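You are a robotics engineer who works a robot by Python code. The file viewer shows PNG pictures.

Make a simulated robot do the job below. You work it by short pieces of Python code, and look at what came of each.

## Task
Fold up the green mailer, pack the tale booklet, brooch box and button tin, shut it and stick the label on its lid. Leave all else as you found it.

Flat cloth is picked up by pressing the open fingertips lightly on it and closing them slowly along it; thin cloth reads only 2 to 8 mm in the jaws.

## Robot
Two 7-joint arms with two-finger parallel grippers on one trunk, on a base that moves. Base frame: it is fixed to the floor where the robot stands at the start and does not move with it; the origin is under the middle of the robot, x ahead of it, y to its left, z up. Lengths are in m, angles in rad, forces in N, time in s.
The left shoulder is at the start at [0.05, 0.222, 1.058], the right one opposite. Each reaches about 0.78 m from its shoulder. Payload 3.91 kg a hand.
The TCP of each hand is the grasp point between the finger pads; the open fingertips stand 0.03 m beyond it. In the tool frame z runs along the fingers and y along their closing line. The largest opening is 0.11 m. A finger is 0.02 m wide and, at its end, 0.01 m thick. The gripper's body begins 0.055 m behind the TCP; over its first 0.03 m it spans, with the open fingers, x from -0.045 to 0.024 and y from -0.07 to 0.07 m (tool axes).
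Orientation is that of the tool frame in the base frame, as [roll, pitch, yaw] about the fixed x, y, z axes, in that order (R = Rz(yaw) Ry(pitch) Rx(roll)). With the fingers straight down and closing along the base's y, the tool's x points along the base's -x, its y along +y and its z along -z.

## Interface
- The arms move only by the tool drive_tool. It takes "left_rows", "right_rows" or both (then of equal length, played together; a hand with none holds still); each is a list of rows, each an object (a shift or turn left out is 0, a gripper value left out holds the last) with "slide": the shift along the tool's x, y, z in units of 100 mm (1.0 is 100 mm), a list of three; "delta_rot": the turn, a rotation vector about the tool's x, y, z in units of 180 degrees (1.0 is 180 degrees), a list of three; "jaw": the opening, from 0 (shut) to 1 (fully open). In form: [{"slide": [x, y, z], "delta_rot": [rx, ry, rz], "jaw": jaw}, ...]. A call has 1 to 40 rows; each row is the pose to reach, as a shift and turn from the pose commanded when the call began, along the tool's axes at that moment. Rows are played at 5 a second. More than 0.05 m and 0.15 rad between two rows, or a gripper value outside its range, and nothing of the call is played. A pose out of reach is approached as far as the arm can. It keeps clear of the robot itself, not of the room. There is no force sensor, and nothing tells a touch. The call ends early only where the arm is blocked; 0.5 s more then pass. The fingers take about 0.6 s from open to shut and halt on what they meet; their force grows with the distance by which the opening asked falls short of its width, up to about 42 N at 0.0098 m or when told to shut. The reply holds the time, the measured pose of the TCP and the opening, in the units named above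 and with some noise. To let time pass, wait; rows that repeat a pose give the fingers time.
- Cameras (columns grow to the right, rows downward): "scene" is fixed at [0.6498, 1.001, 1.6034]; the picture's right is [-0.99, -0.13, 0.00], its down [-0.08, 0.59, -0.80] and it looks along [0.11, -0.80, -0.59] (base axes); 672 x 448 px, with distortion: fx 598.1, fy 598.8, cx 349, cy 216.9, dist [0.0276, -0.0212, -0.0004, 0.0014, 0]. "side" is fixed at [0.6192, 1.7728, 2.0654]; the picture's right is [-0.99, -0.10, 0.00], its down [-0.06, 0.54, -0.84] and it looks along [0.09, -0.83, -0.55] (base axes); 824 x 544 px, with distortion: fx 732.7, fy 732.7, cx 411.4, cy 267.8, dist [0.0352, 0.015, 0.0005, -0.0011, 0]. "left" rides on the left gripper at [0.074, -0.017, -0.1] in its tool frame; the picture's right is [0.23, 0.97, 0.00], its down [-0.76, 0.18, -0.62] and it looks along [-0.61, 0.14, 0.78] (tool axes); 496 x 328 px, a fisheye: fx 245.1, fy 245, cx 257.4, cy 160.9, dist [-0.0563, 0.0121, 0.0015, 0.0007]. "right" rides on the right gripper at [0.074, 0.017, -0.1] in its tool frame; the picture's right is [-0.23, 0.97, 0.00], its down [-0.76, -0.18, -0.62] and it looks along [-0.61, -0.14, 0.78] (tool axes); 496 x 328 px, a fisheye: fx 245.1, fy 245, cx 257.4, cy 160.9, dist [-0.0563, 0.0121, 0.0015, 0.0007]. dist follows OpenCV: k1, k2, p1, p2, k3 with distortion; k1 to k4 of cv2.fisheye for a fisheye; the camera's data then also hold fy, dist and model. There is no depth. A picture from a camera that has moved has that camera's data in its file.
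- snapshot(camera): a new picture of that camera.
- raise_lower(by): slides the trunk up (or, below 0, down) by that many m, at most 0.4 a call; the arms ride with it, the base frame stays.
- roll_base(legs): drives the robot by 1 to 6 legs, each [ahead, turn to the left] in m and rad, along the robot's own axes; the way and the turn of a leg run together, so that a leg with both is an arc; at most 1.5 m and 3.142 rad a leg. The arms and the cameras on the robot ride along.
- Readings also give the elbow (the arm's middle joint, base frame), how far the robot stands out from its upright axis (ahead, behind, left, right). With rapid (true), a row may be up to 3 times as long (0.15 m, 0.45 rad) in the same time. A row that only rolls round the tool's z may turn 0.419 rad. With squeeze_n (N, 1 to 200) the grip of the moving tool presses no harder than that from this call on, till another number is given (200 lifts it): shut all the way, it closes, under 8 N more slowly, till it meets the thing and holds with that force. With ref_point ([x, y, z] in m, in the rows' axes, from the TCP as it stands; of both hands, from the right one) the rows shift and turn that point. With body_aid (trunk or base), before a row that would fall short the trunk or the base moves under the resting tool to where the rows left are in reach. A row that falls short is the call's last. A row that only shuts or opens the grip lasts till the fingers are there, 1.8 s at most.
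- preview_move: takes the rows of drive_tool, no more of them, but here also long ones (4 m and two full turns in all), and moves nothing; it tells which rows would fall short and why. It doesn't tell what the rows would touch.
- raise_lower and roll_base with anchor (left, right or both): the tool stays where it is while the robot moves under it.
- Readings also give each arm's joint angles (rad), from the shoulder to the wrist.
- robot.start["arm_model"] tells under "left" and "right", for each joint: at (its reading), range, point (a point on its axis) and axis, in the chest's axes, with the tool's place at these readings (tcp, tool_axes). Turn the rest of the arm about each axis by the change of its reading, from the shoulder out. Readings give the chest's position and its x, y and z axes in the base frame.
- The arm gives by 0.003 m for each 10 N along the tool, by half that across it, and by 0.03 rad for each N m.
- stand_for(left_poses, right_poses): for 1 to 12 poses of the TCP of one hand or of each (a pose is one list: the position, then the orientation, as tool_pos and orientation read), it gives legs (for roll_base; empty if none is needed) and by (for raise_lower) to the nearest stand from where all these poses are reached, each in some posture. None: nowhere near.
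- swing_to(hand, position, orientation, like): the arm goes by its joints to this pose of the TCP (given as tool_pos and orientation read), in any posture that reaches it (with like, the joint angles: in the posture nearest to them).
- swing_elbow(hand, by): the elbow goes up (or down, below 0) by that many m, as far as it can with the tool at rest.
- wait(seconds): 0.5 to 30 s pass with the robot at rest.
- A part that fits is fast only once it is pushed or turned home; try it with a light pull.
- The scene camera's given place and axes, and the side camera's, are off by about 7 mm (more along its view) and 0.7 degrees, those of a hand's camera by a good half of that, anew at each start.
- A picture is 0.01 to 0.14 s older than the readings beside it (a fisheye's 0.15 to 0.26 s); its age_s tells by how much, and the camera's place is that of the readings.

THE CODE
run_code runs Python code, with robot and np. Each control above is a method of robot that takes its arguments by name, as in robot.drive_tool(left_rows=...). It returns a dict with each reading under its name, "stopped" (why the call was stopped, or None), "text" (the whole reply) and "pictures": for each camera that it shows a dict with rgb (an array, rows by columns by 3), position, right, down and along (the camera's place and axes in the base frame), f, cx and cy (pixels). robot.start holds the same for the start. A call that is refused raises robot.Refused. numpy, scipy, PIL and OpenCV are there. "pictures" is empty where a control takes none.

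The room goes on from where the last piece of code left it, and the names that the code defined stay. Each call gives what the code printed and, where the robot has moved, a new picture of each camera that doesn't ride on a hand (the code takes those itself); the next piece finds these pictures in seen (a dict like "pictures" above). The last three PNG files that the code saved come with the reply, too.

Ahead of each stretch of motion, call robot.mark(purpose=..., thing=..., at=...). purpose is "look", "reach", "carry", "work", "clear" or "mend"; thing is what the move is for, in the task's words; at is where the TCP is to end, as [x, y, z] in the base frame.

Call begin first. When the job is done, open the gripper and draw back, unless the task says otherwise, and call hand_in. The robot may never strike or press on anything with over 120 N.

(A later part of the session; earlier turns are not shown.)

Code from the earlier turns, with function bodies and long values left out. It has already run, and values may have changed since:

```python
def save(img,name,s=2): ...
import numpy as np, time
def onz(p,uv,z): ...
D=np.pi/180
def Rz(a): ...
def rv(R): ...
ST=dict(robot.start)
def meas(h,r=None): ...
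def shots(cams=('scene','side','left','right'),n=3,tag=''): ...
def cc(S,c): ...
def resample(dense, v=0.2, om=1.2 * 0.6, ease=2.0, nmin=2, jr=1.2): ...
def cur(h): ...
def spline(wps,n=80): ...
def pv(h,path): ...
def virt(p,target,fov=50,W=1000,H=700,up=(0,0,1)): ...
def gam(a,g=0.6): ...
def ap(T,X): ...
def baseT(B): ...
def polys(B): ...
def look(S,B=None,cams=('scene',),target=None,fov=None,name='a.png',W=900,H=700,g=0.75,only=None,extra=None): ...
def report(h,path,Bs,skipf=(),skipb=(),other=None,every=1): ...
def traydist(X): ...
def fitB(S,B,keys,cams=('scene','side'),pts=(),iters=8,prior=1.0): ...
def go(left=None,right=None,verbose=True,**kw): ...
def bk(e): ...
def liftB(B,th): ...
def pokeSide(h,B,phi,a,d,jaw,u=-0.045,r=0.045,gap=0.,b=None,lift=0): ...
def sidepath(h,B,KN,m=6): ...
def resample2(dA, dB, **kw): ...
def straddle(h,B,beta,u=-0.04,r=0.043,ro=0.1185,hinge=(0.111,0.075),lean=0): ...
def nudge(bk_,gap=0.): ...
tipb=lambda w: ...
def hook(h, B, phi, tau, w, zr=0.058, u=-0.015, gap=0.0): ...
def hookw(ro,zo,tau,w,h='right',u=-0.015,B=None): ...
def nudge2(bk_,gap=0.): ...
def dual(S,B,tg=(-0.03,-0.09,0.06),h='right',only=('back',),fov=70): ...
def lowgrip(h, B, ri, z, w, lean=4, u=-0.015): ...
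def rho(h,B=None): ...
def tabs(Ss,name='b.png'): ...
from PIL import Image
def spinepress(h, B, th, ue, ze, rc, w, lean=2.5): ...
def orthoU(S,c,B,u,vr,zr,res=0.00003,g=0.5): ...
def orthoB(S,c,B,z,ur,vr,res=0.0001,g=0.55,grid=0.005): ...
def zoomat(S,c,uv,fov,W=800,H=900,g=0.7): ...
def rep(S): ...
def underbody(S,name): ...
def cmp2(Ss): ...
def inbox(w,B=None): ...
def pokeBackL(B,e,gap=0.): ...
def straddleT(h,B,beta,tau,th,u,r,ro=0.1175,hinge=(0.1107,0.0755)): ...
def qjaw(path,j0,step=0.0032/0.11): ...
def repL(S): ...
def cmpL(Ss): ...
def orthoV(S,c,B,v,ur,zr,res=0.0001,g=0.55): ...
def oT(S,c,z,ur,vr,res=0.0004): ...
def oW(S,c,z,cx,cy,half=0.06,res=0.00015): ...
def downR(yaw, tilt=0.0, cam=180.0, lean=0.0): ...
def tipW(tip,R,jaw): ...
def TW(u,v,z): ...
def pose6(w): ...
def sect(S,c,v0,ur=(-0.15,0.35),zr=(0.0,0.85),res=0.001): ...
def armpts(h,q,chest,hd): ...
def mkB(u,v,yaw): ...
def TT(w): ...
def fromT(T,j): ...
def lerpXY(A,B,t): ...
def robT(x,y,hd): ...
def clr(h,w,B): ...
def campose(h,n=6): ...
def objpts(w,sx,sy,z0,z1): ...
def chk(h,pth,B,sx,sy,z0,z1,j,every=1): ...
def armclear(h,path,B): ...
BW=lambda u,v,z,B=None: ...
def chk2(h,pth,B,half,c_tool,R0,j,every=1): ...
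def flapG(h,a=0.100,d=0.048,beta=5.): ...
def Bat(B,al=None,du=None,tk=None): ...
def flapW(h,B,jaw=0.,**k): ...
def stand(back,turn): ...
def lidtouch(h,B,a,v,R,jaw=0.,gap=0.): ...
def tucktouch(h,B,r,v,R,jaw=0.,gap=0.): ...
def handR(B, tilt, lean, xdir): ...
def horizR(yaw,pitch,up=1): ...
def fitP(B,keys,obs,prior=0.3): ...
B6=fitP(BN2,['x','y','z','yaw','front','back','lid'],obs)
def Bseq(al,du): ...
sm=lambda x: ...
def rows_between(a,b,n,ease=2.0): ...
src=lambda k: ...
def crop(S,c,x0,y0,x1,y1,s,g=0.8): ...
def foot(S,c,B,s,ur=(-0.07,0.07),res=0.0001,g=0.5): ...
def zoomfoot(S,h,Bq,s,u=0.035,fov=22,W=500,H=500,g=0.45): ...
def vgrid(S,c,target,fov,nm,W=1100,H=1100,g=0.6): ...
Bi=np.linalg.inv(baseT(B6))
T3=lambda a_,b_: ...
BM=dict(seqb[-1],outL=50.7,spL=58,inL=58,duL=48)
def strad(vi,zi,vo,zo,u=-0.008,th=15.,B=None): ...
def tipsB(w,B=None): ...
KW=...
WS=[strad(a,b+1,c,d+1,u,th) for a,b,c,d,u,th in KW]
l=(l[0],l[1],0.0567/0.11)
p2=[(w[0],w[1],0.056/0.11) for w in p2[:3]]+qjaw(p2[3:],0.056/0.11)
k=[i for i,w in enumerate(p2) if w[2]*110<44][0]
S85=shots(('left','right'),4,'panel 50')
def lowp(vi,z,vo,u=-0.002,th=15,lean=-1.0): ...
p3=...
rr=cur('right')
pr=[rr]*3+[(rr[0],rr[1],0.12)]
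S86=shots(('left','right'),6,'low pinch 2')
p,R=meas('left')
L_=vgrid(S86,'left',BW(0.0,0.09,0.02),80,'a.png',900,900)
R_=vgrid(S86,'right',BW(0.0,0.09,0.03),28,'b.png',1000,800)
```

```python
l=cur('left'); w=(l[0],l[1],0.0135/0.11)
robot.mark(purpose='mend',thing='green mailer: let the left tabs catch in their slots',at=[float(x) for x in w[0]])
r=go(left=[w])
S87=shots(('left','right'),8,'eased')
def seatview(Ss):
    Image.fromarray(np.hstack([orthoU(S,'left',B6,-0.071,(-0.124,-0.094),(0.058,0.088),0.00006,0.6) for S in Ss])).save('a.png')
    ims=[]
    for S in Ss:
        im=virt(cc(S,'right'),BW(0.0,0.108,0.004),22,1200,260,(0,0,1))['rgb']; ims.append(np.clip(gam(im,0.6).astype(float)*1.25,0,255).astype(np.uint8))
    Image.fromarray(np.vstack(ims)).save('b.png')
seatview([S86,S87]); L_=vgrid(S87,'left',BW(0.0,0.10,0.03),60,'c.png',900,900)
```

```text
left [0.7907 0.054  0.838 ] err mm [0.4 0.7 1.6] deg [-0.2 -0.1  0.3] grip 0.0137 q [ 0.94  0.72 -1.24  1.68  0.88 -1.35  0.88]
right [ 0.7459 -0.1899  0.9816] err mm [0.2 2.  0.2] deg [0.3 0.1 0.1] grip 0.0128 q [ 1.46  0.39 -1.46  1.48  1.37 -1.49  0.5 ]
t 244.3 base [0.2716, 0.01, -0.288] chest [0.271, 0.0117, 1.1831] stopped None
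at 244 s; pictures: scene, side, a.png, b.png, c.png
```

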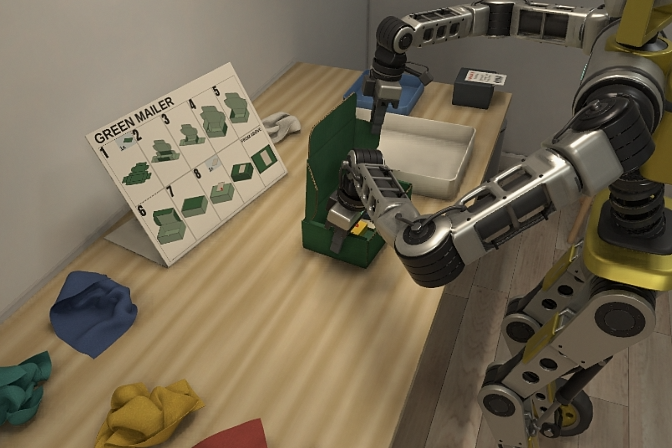

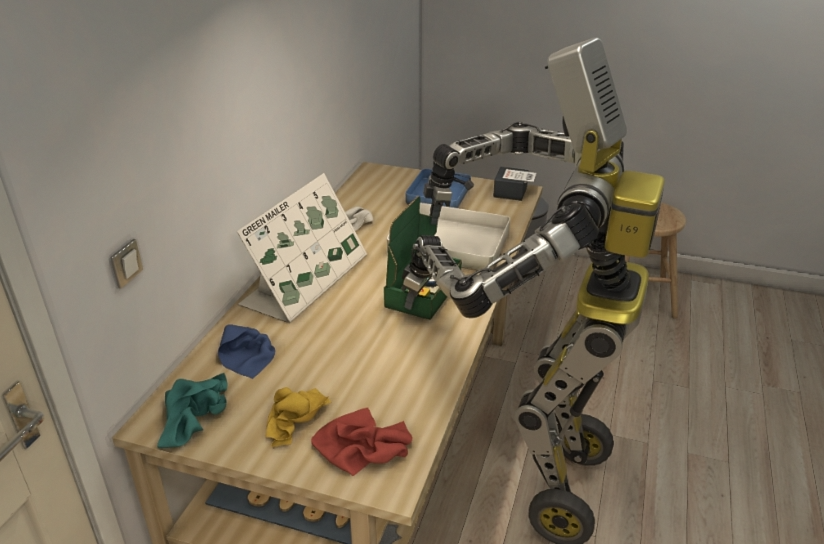

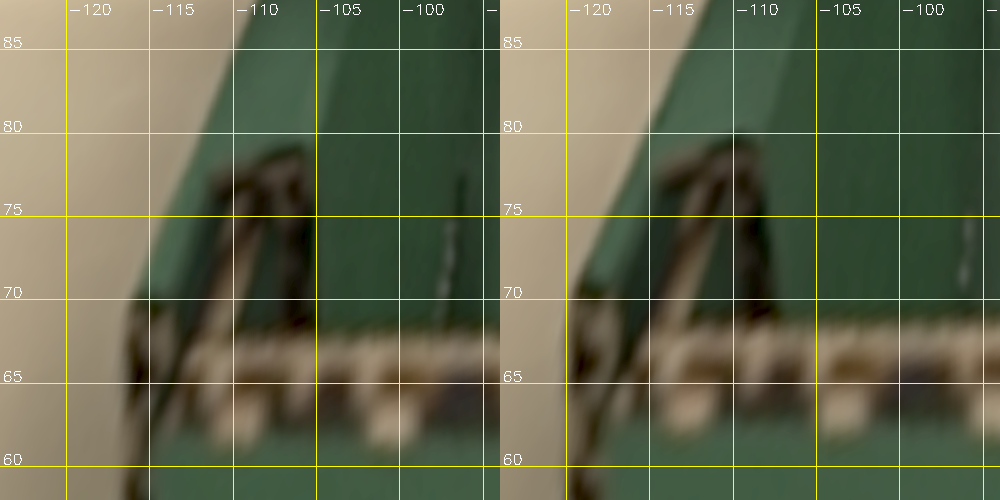

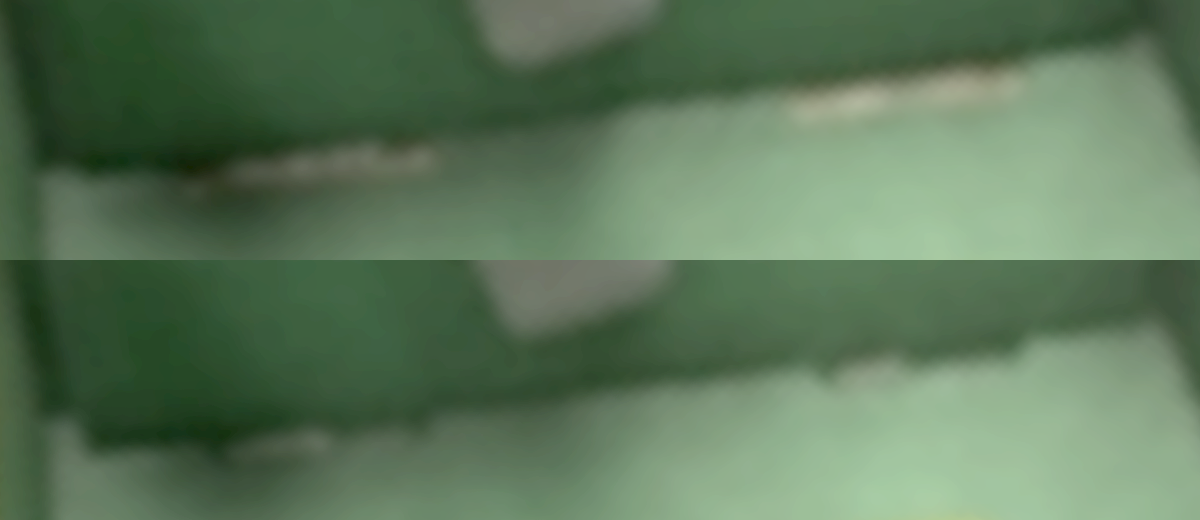

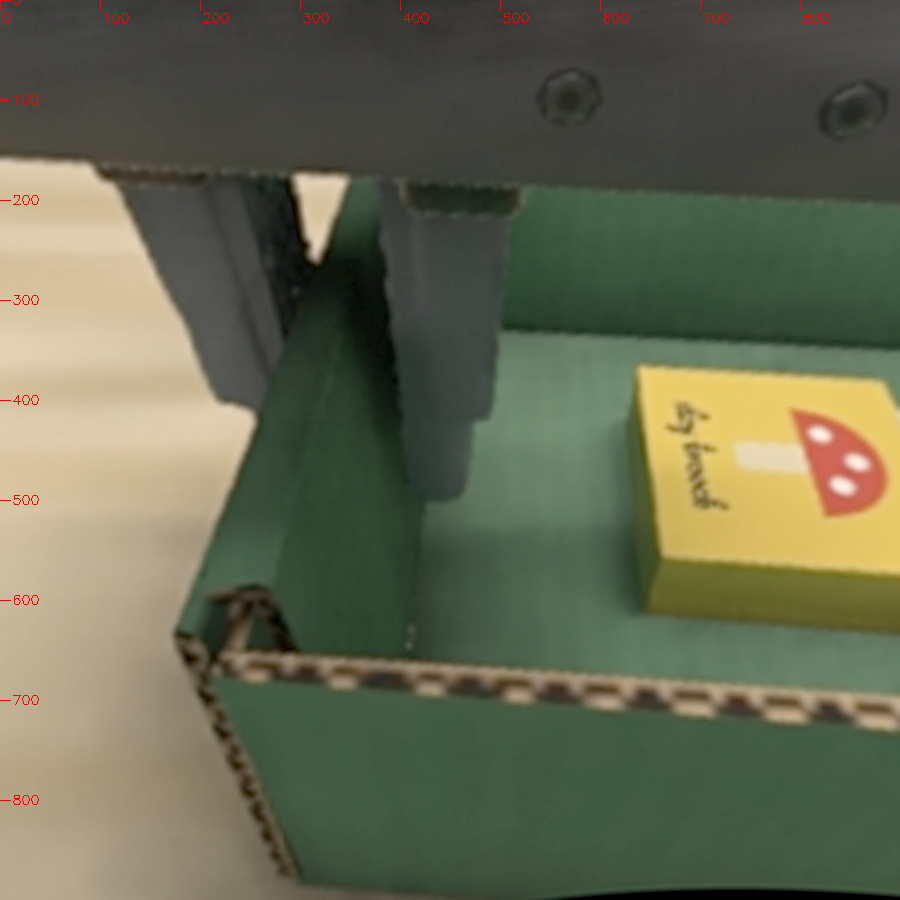

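```python
l=cur('left')
wa=spinepress('left',B6,36,-0.029,0.083,0.1115,0.016,1.0)
wb=spinepress('left',B6,36,-0.029,0.060,0.1115,0.0,1.0)
pth=resample(spline([(l[0],l[1],0.017/0.11),wa]),v=0.06,om=0.5,ease=1.5); pth=[(w[0],w[1],0.017/0.11) for w in pth]
BM2=dict(BM,outL=90,spL=70,inL=110,lid=BM['lid']+2)
report('left',pth+[(wb[0]+[0,0,0.01],wb[1],0.085)],BM2,skipf=('inL','spL','outL','ebL','efL'),skipb=('inL','spL','outL','ebL','efL'))
t_=pv('left',pth+[wb])
robot.mark(purpose='mend',thing='green mailer: hold the left tabs lightly over their slots',at=[float(x) for x in wa[0]])
if 'every row is in reach' in t_:
    r=go(left=pth+[(wa[0],wa[1],0.0)],squeeze_n=5)
S88=shots(('left','right'),8,'light pinch'); seatview([S86,S88]); L_=vgrid(S88,'left',BW(0.0,0.10,0.03),90,'c.png',900,900)
p,R=meas('left'); print(tipsB((p,R,ST['left_grip_width']/0.11)))
```

```text
0 fing base 21 body duL 10 table 24 tray 220 wr 0.42
 1 fing base 20 body duL 8 table 23 tray 220 wr 0.41
 2 fing base 20 body duL 7 table 23 tray 220 wr 0.41
 3 fing base 20 body duL 6 table 23 tray 220 wr 0.41
 4 fing base 20 body duL 5 table 23 tray 219 wr 0.41
 5 fing base 20 body duL 5 table 23 tray 219 wr 0.41
 6 fing base 7 body duL 8 table 11 tray 217 wr 0.41
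preview: every row is in reach
left [0.8212 0.0438 0.8361] err mm [-0.2  0.2  1.7] deg [-0.3  0.1 -0.6] grip 0.0145 q [ 0.85  0.76 -1.27  1.75  0.48 -1.09  1.05]
right [ 0.7458 -0.19    0.9817] err mm [0.1 1.9 0.3] deg [0.2 0.  0.1] grip 0.0128 q [ 1.46  0.39 -1.46  1.48  1.37 -1.49  0.5 ]
t 246.7 base [0.2716, 0.01, -0.288] chest [0.2707, 0.0118, 1.183] stopped None
[[32.0, 105.2, 24.1], [32.1, 119.7, 24.2]]
at 247 s; pictures: scene, side, a.png, b.png, c.png
```

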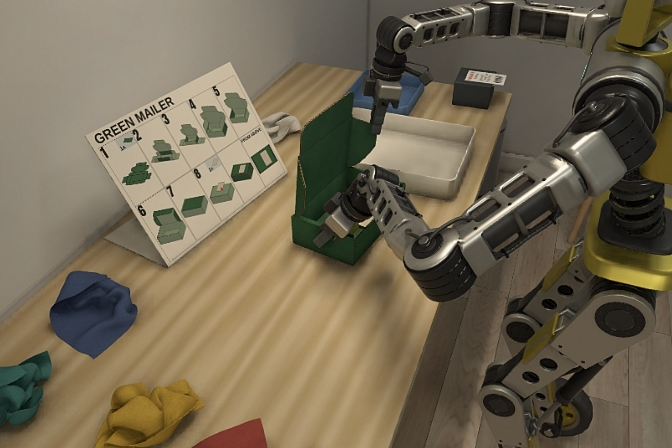

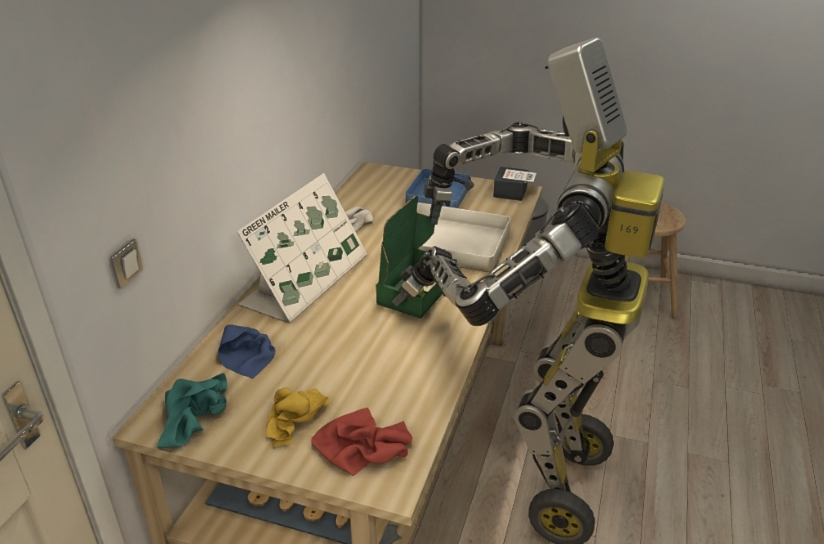

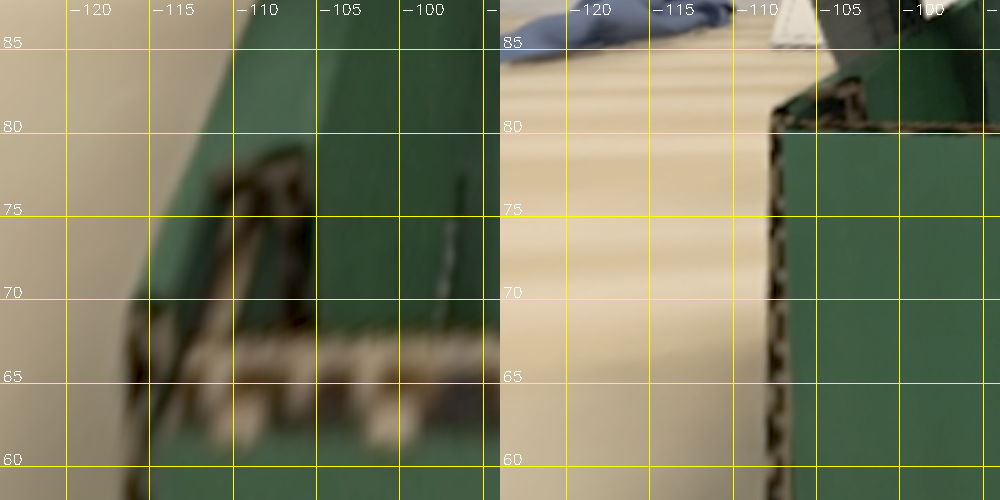

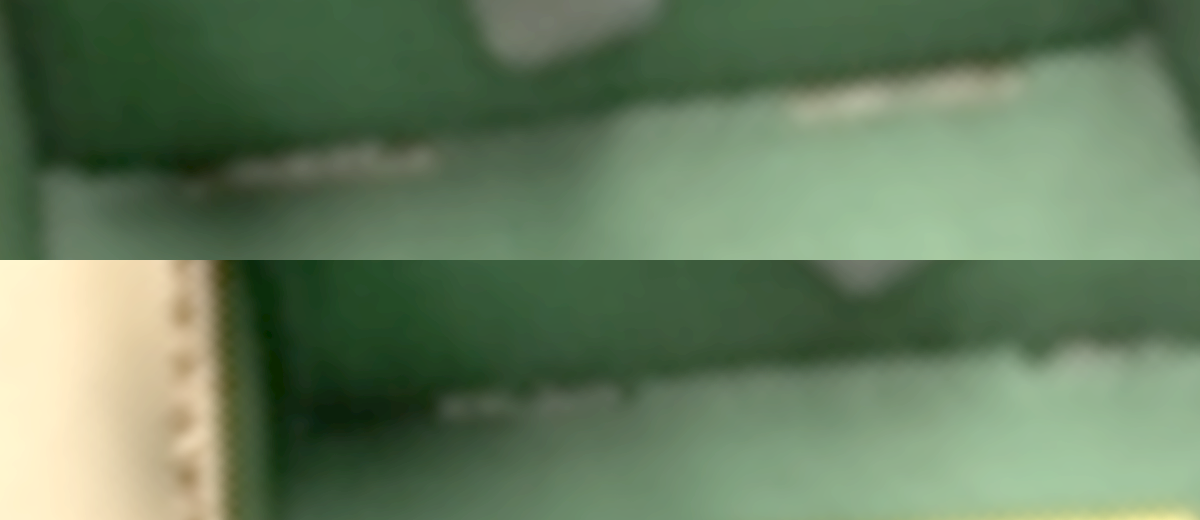

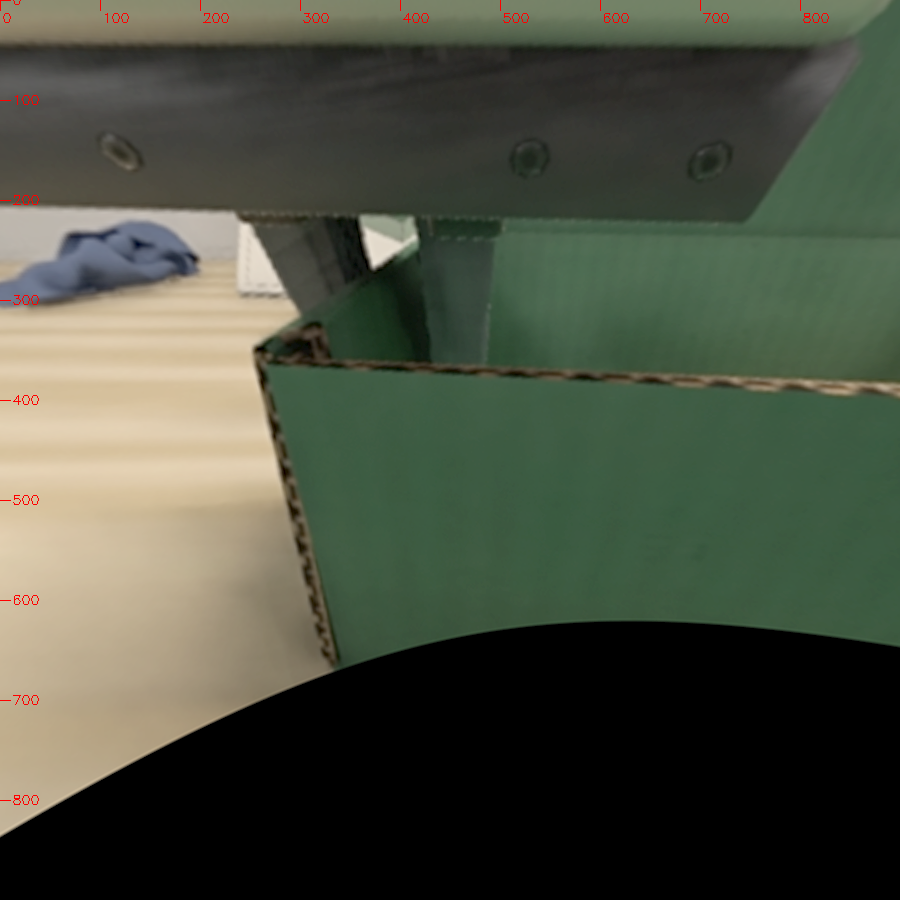

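```python
S88=shots(('left','right','scene','side'),6,'light pinch b')
o=Rz(B6['yaw']*D)@np.array([0.028,0,0]); B7=dict(BM2,x=B6['x']+o[0],y=B6['y']+o[1],duR=54,duL=48)
B7=fitB(S88,B7,['x','y','yaw','lid','duL','duR','back'],('scene','side'))
R_=vgrid(S88,'right',BW(0.03,0.0,0.06),70,'a.png',1100,1100); save(gam(S88['left']['rgb'],0.6),'b.png',3)
look(S88,B7,('scene',),target=BW(0.04,0.0,0.09),fov=19,name='c.png',W=1000,H=1000,g=0.6)
```

```text
{'x': (0.7869, 0.0004), 'y': (-0.0645, 0.0005), 'yaw': (-22.3, 0.2), 'lid': (5.0, 0.5), 'duL': (48.0, 14.0), 'duR': (49.3, 1.9), 'back': (92.5, 0.4)}
at 247 s; pictures: a.png, b.png, c.png
```

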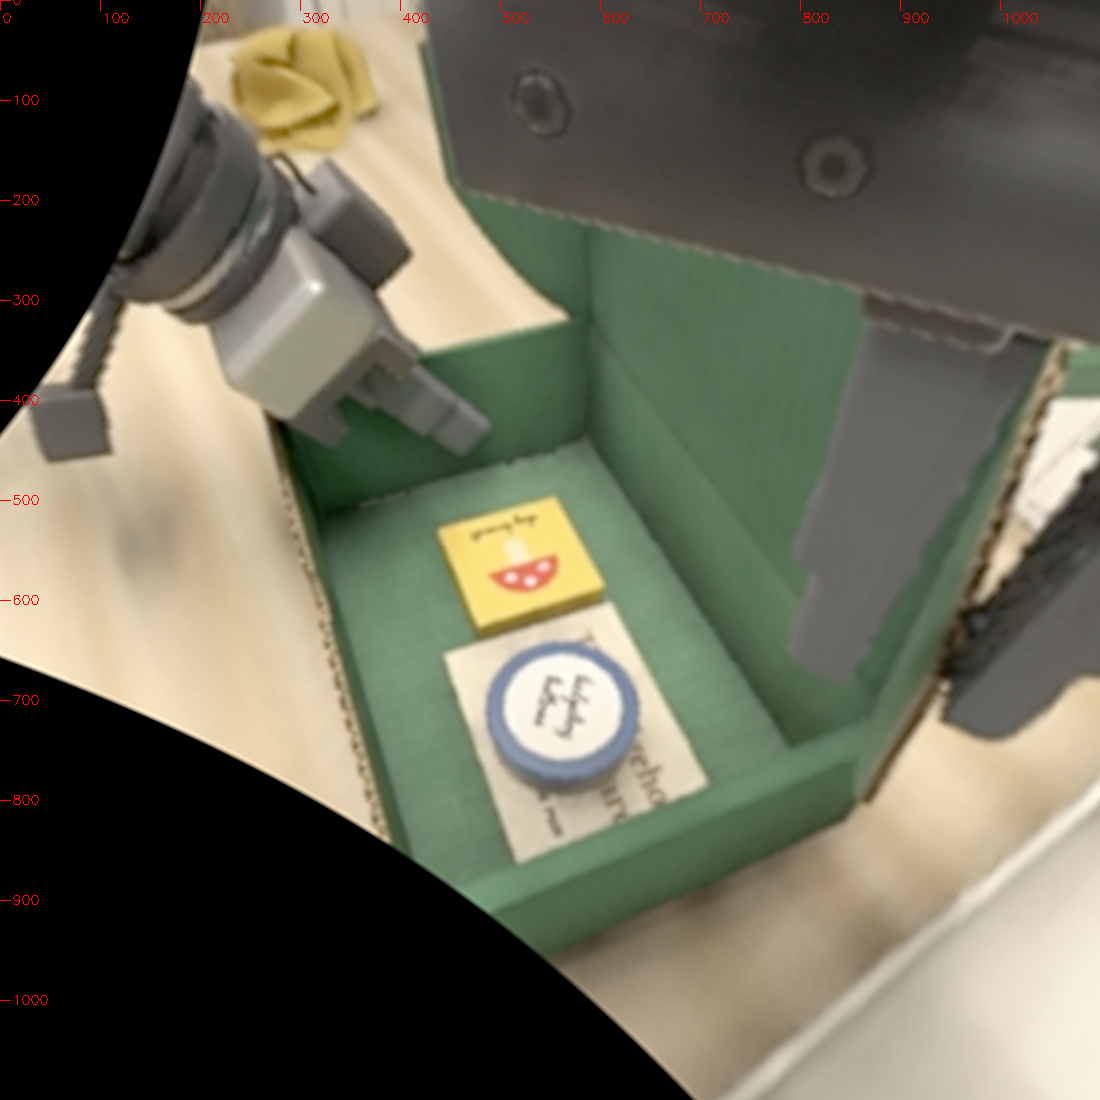

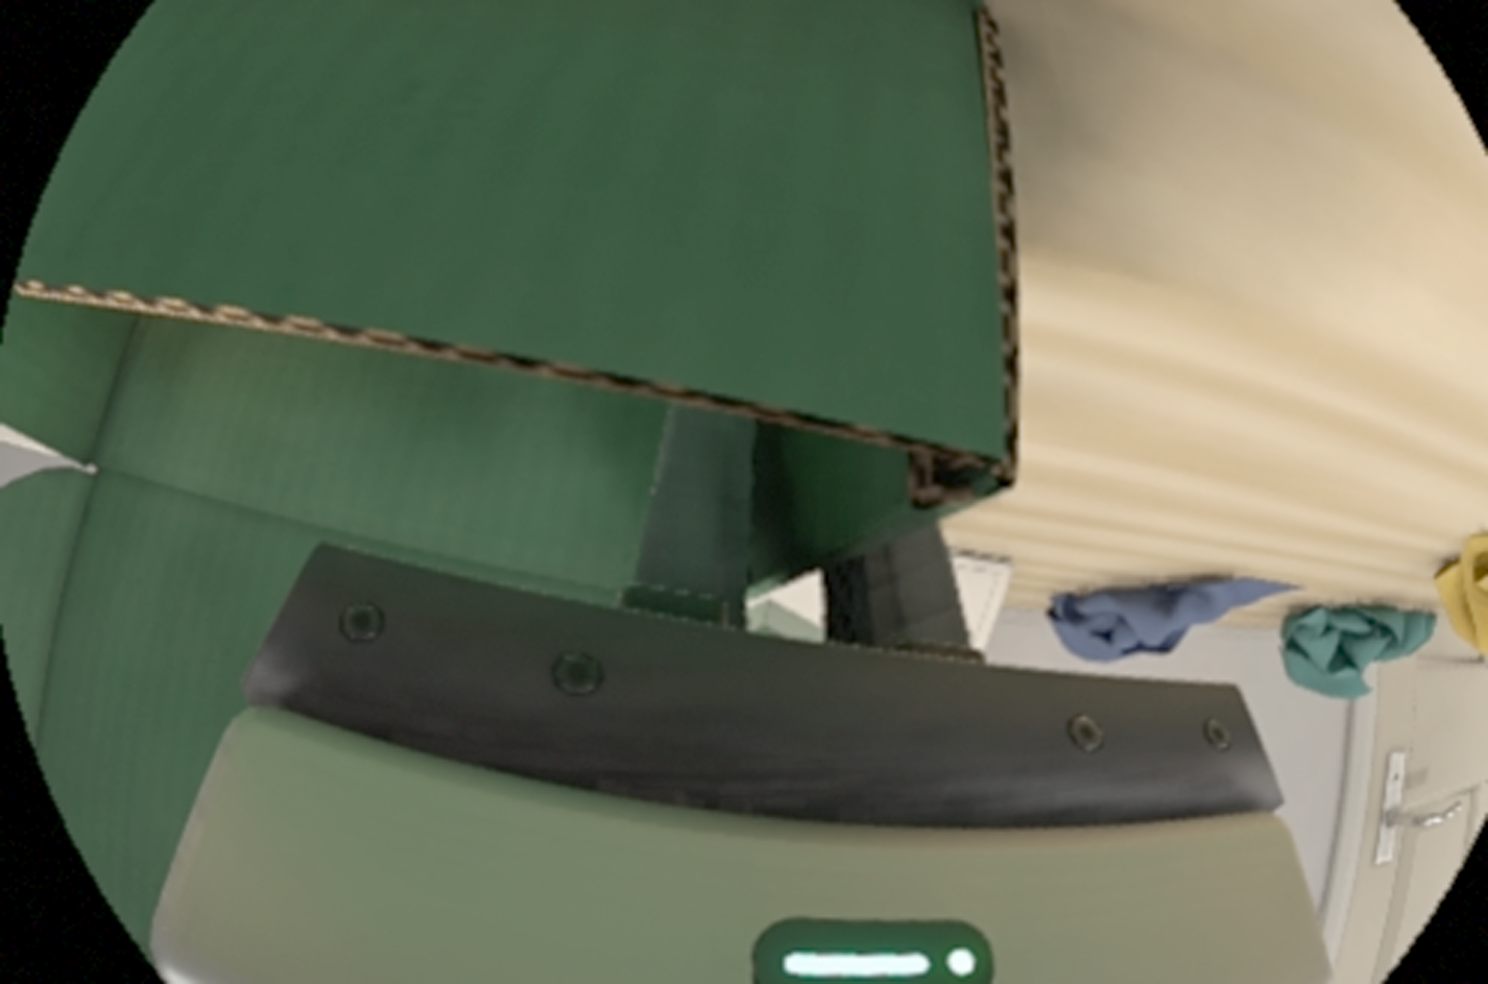

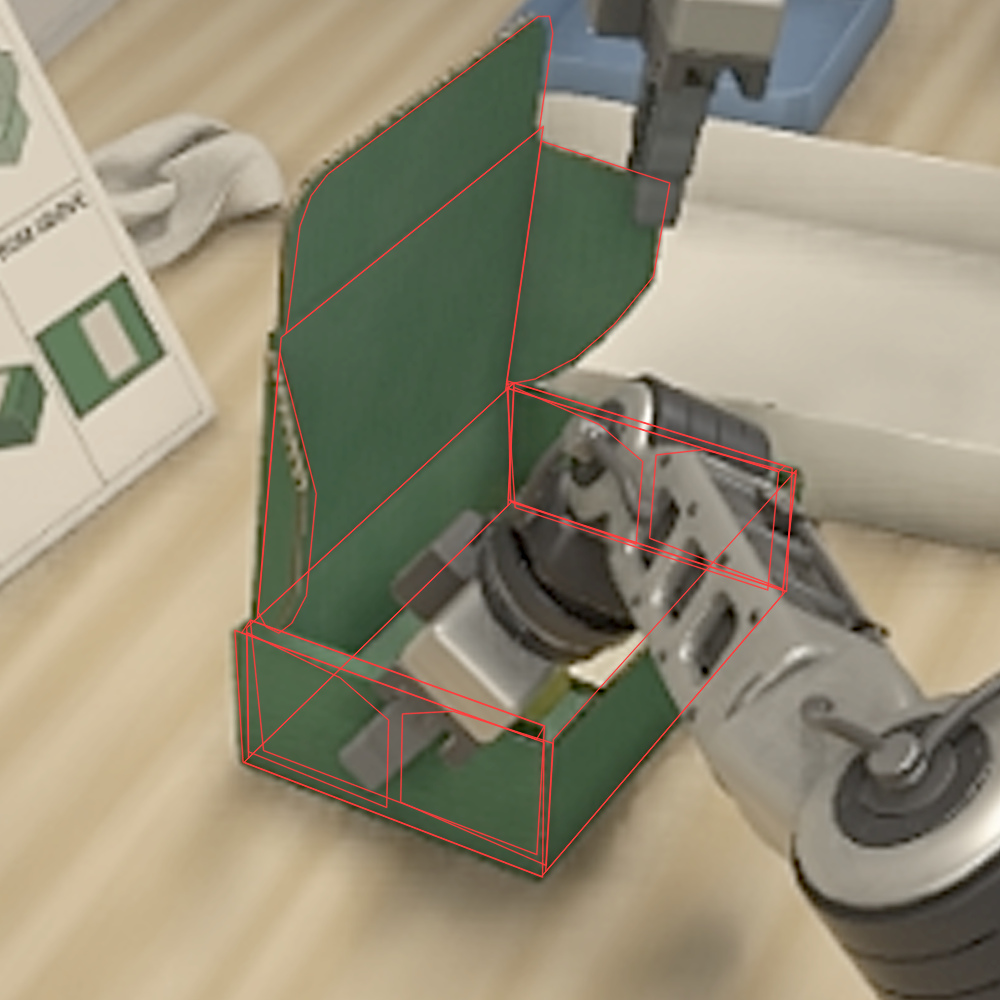

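```python
def boxtray(B):
    X=np.vstack([np.linspace(P_[i],P_[(i+1)%len(P_)],12) for P_ in polys(B).values() for i in range(len(P_))]); return traydist(X).min()
o=Rz(B6['yaw']*D)@np.array([0.033,0.001,0]); B8=dict(B7,x=B6['x']+o[0],y=B6['y']+o[1],yaw=B6['yaw'])
print('tray gap now / after aligning',boxtray(B7),boxtray(B8))
l=cur('left'); rr=cur('right')
robot.mark(purpose='mend',thing='green mailer: hold the left tabs lightly over their slots',at=[float(x) for x in l[0]])
r=go(left=[(l[0],l[1],0.0145/0.11),(l[0]+[0,0,0.001],l[1],0.0077/0.11),(l[0]+[0,0,0.001],l[1],0.0077/0.11)],right=[(rr[0],rr[1],0.36)],squeeze_n=25)
S89=shots(('left','right','scene'),8,'light pinch c')
def seatview(Ss,Bs):
    Image.fromarray(np.hstack([orthoU(S,'left',B,-0.071,(-0.124,-0.094),(0.058,0.088),0.00006,0.6) for S,B in zip(Ss,Bs)])).save('a.png')
    ims=[]
    for S,B in zip(Ss,Bs):
        im=virt(cc(S,'right'),BW(0.0,0.108,0.004,B),22,1200,260,(0,0,1))['rgb']; ims.append(np.clip(gam(im,0.6).astype(float)*1.25,0,255).astype(np.uint8))
    Image.fromarray(np.vstack(ims)).save('b.png')
seatview([S86,S88,S89],[B6,B7,B8]); R_=vgrid(S89,'right',BW(0.03,0.0,0.06),70,'c.png',900,900)
```

```text
tray gap now / after aligning 0.03354645127243447 0.037816237544833625
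left [0.8224 0.0437 0.8362] err mm [1.  0.1 0.8] deg [-0.3  0.2 -0.3] grip 0.0094 q [ 0.85  0.76 -1.27  1.75  0.49 -1.09  1.05]
right [ 0.7459 -0.1901  0.9817] err mm [0.2 1.8 0.3] deg [0.2 0.  0.1] grip 0.0402 q [ 1.46  0.39 -1.46  1.48  1.37 -1.49  0.5 ]
t 248.5 base [0.2716, 0.01, -0.288] chest [0.2711, 0.0118, 1.183] stopped None
at 249 s; pictures: scene, side, a.png, b.png, c.png
```

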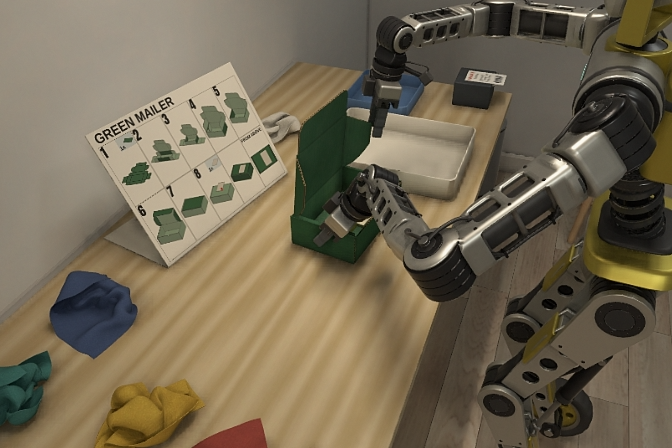

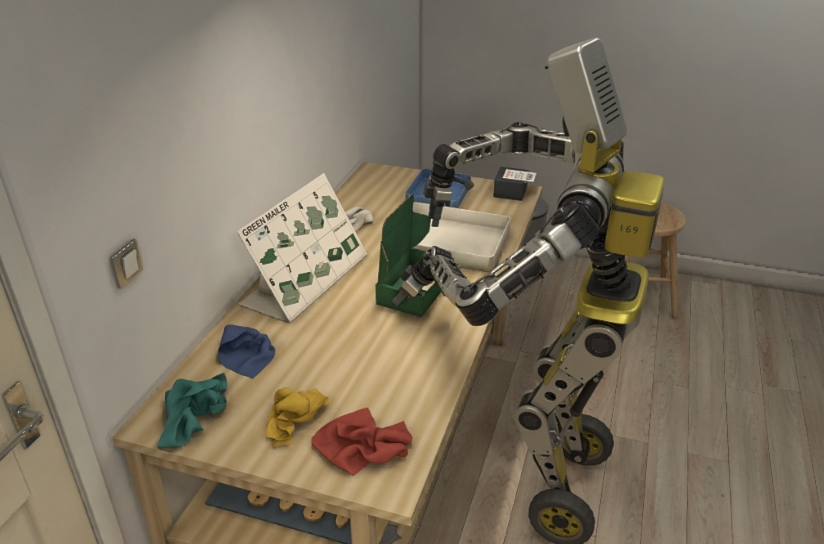

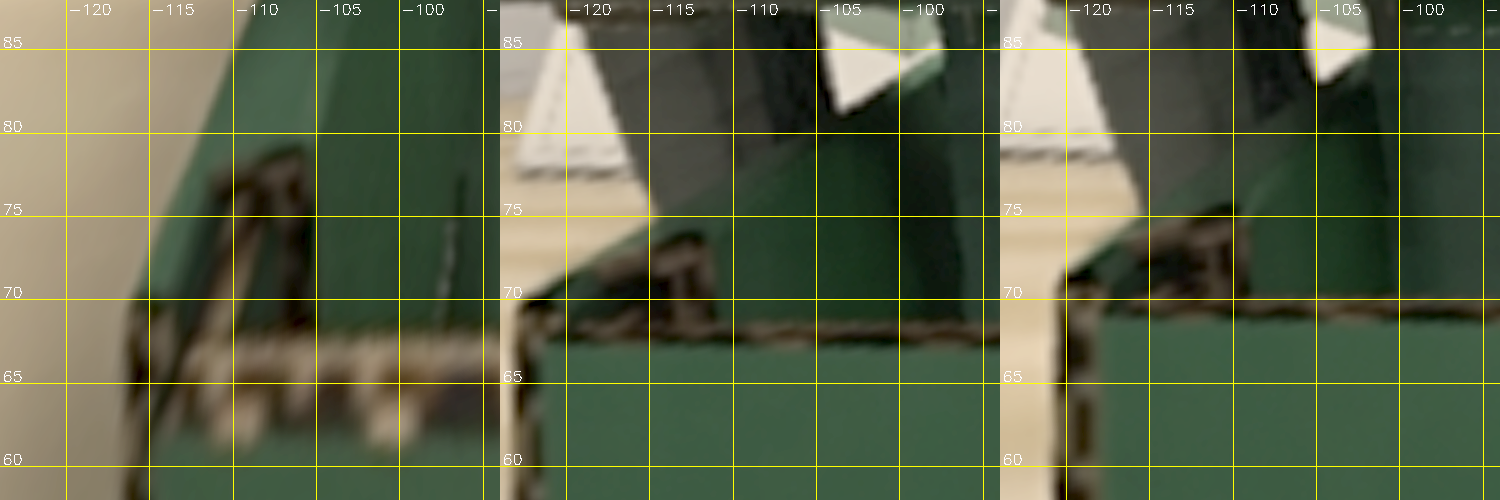

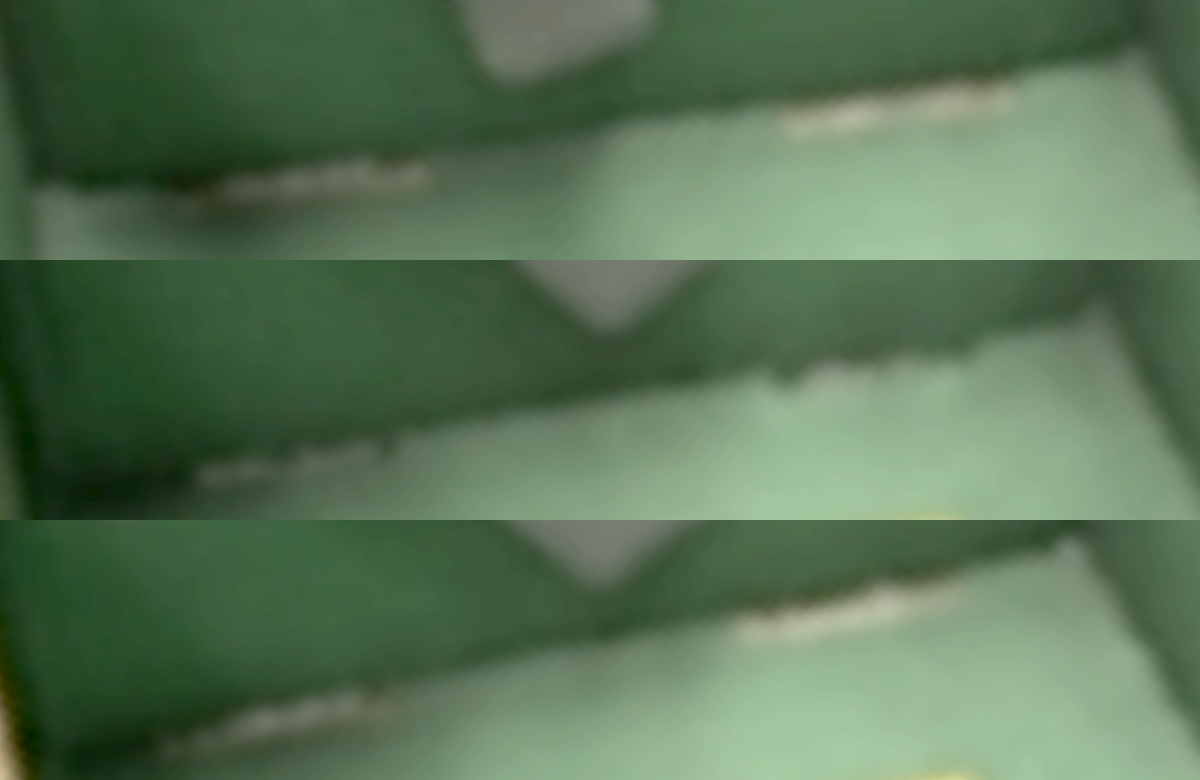

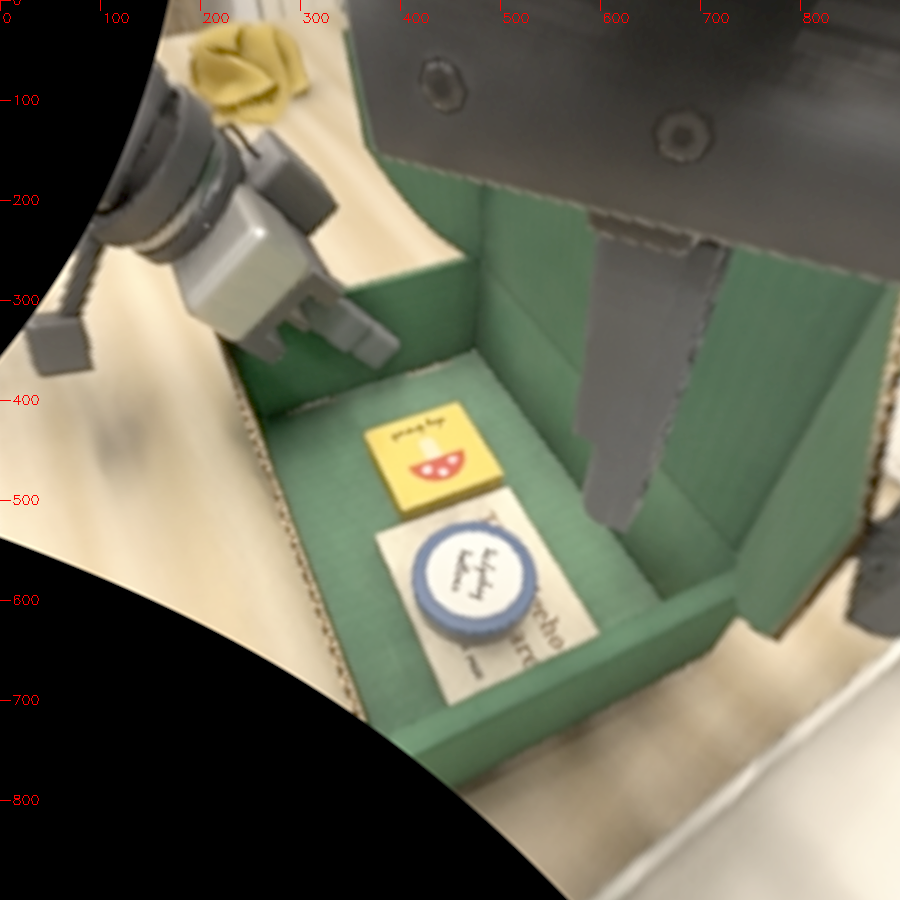

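```python
l=cur('left'); w=(l[0]+[0,0,-0.021],l[1],l[2])
robot.mark(purpose='mend',thing='green mailer: press the left wall tabs home',at=[float(x) for x in w[0]])
r=go(left=resample(spline([l,w]),v=0.025,ease=1.0)+[w])
S90=shots(('left','right'),8,'palm press')
def repP(S,B):
    Tq=np.linalg.inv(baseT(B)); p,R=meas('left',S['st']); pc,Rc=S['cmd']['left']
    print('edge',(ap(Tq,p+R@np.array([0.024,0,-0.055]))[0]*1e3).round(1),'dTCP',(Tq[:3,:3]@(p-pc)*1e3).round(1),'rot',(Tq[:3,:3]@rv(R@Rc.T)/D).round(1),'tips',tipsB((p,R,S['st']['left_grip_width']/0.11),B))
repP(S89,B8); repP(S90,B8)
seatview([S89,S90],[B8,B8]); save(gam(S90['left']['rgb'],0.6),'c.png',3)
```

```text
left [0.823  0.0428 0.8236] err mm [ 1.6 -0.8  9.2] deg [-0.5 -0.1 -0.3] grip 0.0095 q [ 0.83  0.74 -1.27  1.71  0.46 -1.06  1.06]
right [ 0.7443 -0.1906  0.9831] err mm [-1.4  1.3  1.7] deg [ 0.2 -0.   0.1] grip 0.0399 q [ 1.46  0.39 -1.46  1.48  1.36 -1.49  0.5 ]
t 250.0 base [0.2716, 0.01, -0.288] chest [0.2698, 0.0118, 1.1839] stopped None
edge [-61.  111.5  84.8] dTCP [0.9 0.5 0.8] rot [-0.4  0.1 -0.3] tips [[0.2, 107.1, 24.2], [0.2, 116.5, 24.3]]
edge [-60.3 110.8  72. ] dTCP [ 1.8 -0.2  9.2] rot [-0.4 -0.2 -0.3] tips [[1.2, 106.4, 11.6], [1.2, 115.9, 11.7]]
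at 250 s; pictures: scene, side, a.png, b.png, c.png
```

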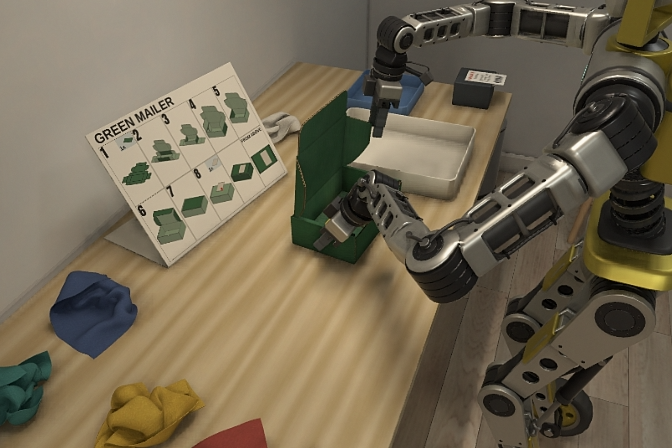

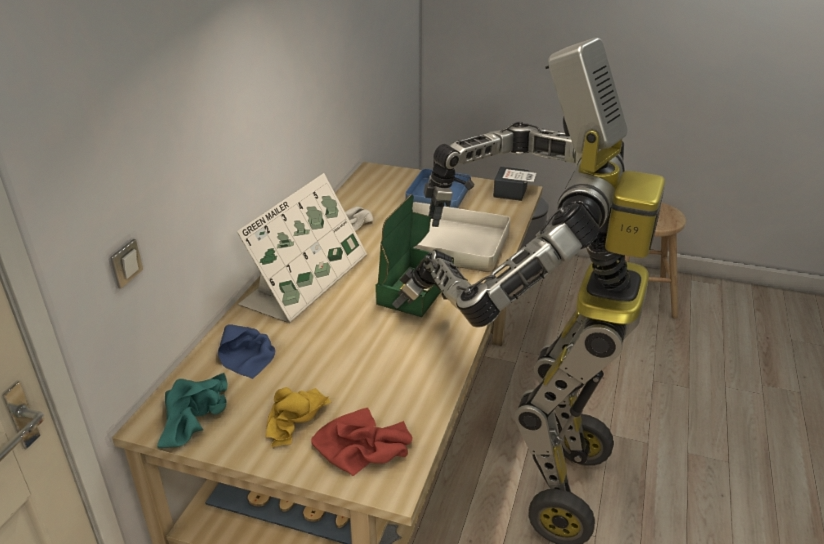

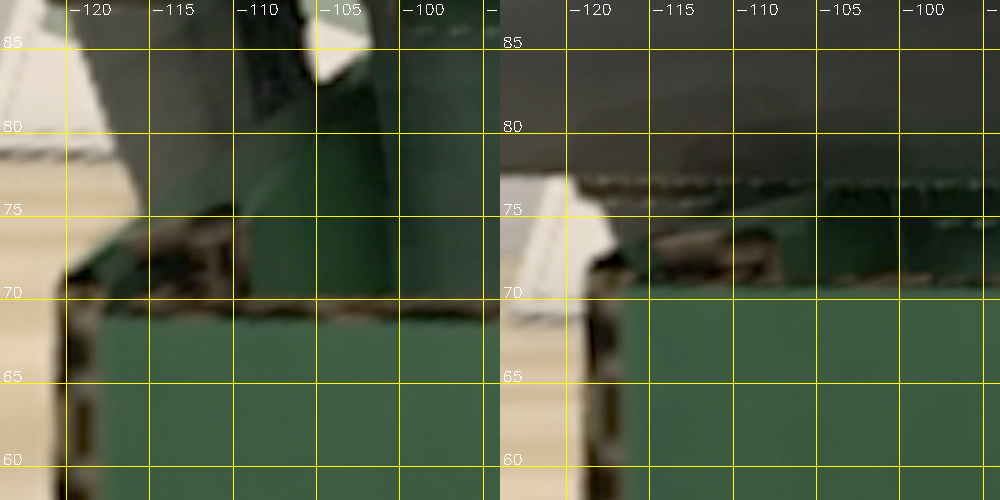

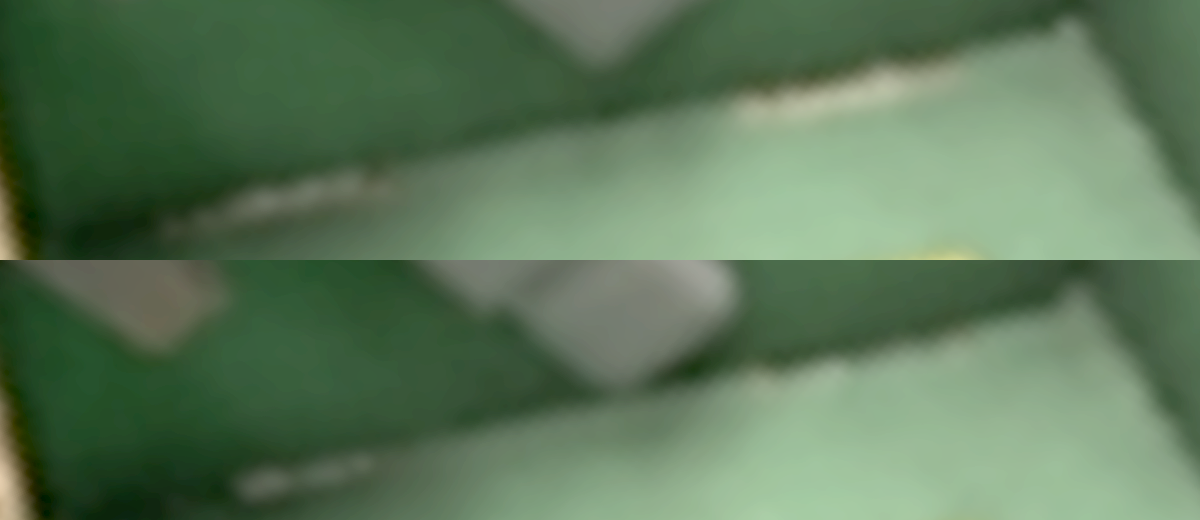

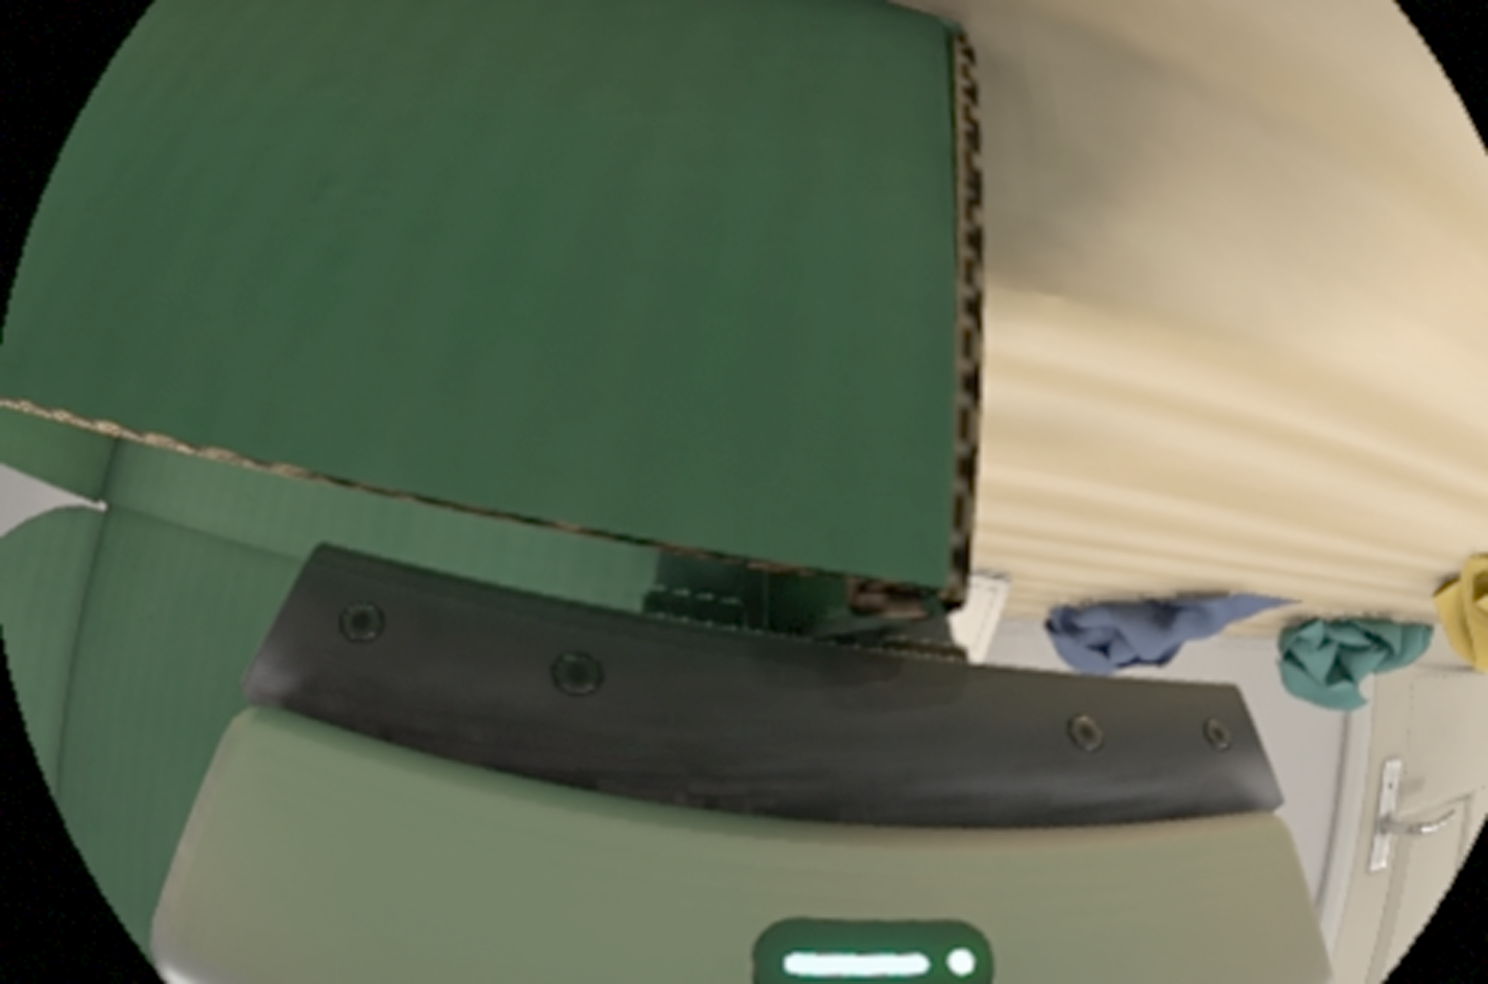

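```python
l=cur('left'); w=(l[0]+[0,0,-0.006],l[1],l[2])
robot.mark(purpose='mend',thing='green mailer: press the left wall tabs home',at=[float(x) for x in w[0]])
r=go(left=[(l[0]+[0,0,-0.003],l[1],l[2]),w,w])
S91=shots(('left','right'),8,'palm press2'); repP(S91,B8)
w2=(w[0]+[0,0,0.006],w[1],0.024/0.11); w3=(w[0]+[0,0,0.030],w[1],0.024/0.11)
robot.mark(purpose='clear',thing='green mailer: check that the left wall stays locked',at=[float(x) for x in w3[0]])
r=go(left=[(w[0]+[0,0,0.003],w[1],0.024/0.11),w2]+resample(spline([w2,w3]),v=0.06,ease=1.0))
S92=shots(('left','right','scene','side'),10,'left released'); repP(S92,B8)
seatview([S90,S91,S92],[B8]*3); save(gam(S92['left']['rgb'],0.6),'c.png',3)
```

```text
left [0.8225 0.0427 0.8232] err mm [ 1.1 -0.9 14.8] deg [-0.4  0.2 -0.2] grip 0.0094 q [ 0.82  0.74 -1.27  1.7   0.46 -1.06  1.05]
right [ 0.7438 -0.1905  0.9834] err mm [-1.9  1.4  2. ] deg [ 0.2 -0.   0.1] grip 0.0399 q [ 1.46  0.39 -1.46  1.48  1.36 -1.49  0.5 ]
t 250.9 base [0.2716, 0.01, -0.288] chest [0.2691, 0.0119, 1.1832] stopped None
edge [-60.6 110.5  71.8] dTCP [ 1.4 -0.4 14.8] rot [-0.5  0.  -0.2] tips [[0.6, 106.2, 11.2], [0.7, 115.6, 11.3]]
left [0.8224 0.0444 0.8392] err mm [1.  0.8 0.8] deg [ 0.2  0.2 -0.3] grip 0.0243 q [ 0.87  0.76 -1.28  1.75  0.49 -1.11  1.06]
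right [ 0.7455 -0.1904  0.9804] err mm [-0.2  1.5 -1. ] deg [0.2 0.  0.1] grip 0.0399 q [ 1.46  0.39 -1.46  1.48  1.37 -1.49  0.5 ]
t 253.3 base [0.2716, 0.01, -0.288] chest [0.2696, 0.0139, 1.1824] stopped None
edge [-61.2 111.8  88. ] dTCP [0.7 1.1 0.8] rot [ 0.1  0.2 -0.3] tips [[-0.2, 100.6, 27.0], [-0.1, 124.9, 27.5]]
at 253 s; pictures: scene, side, a.png, b.png, c.png
```

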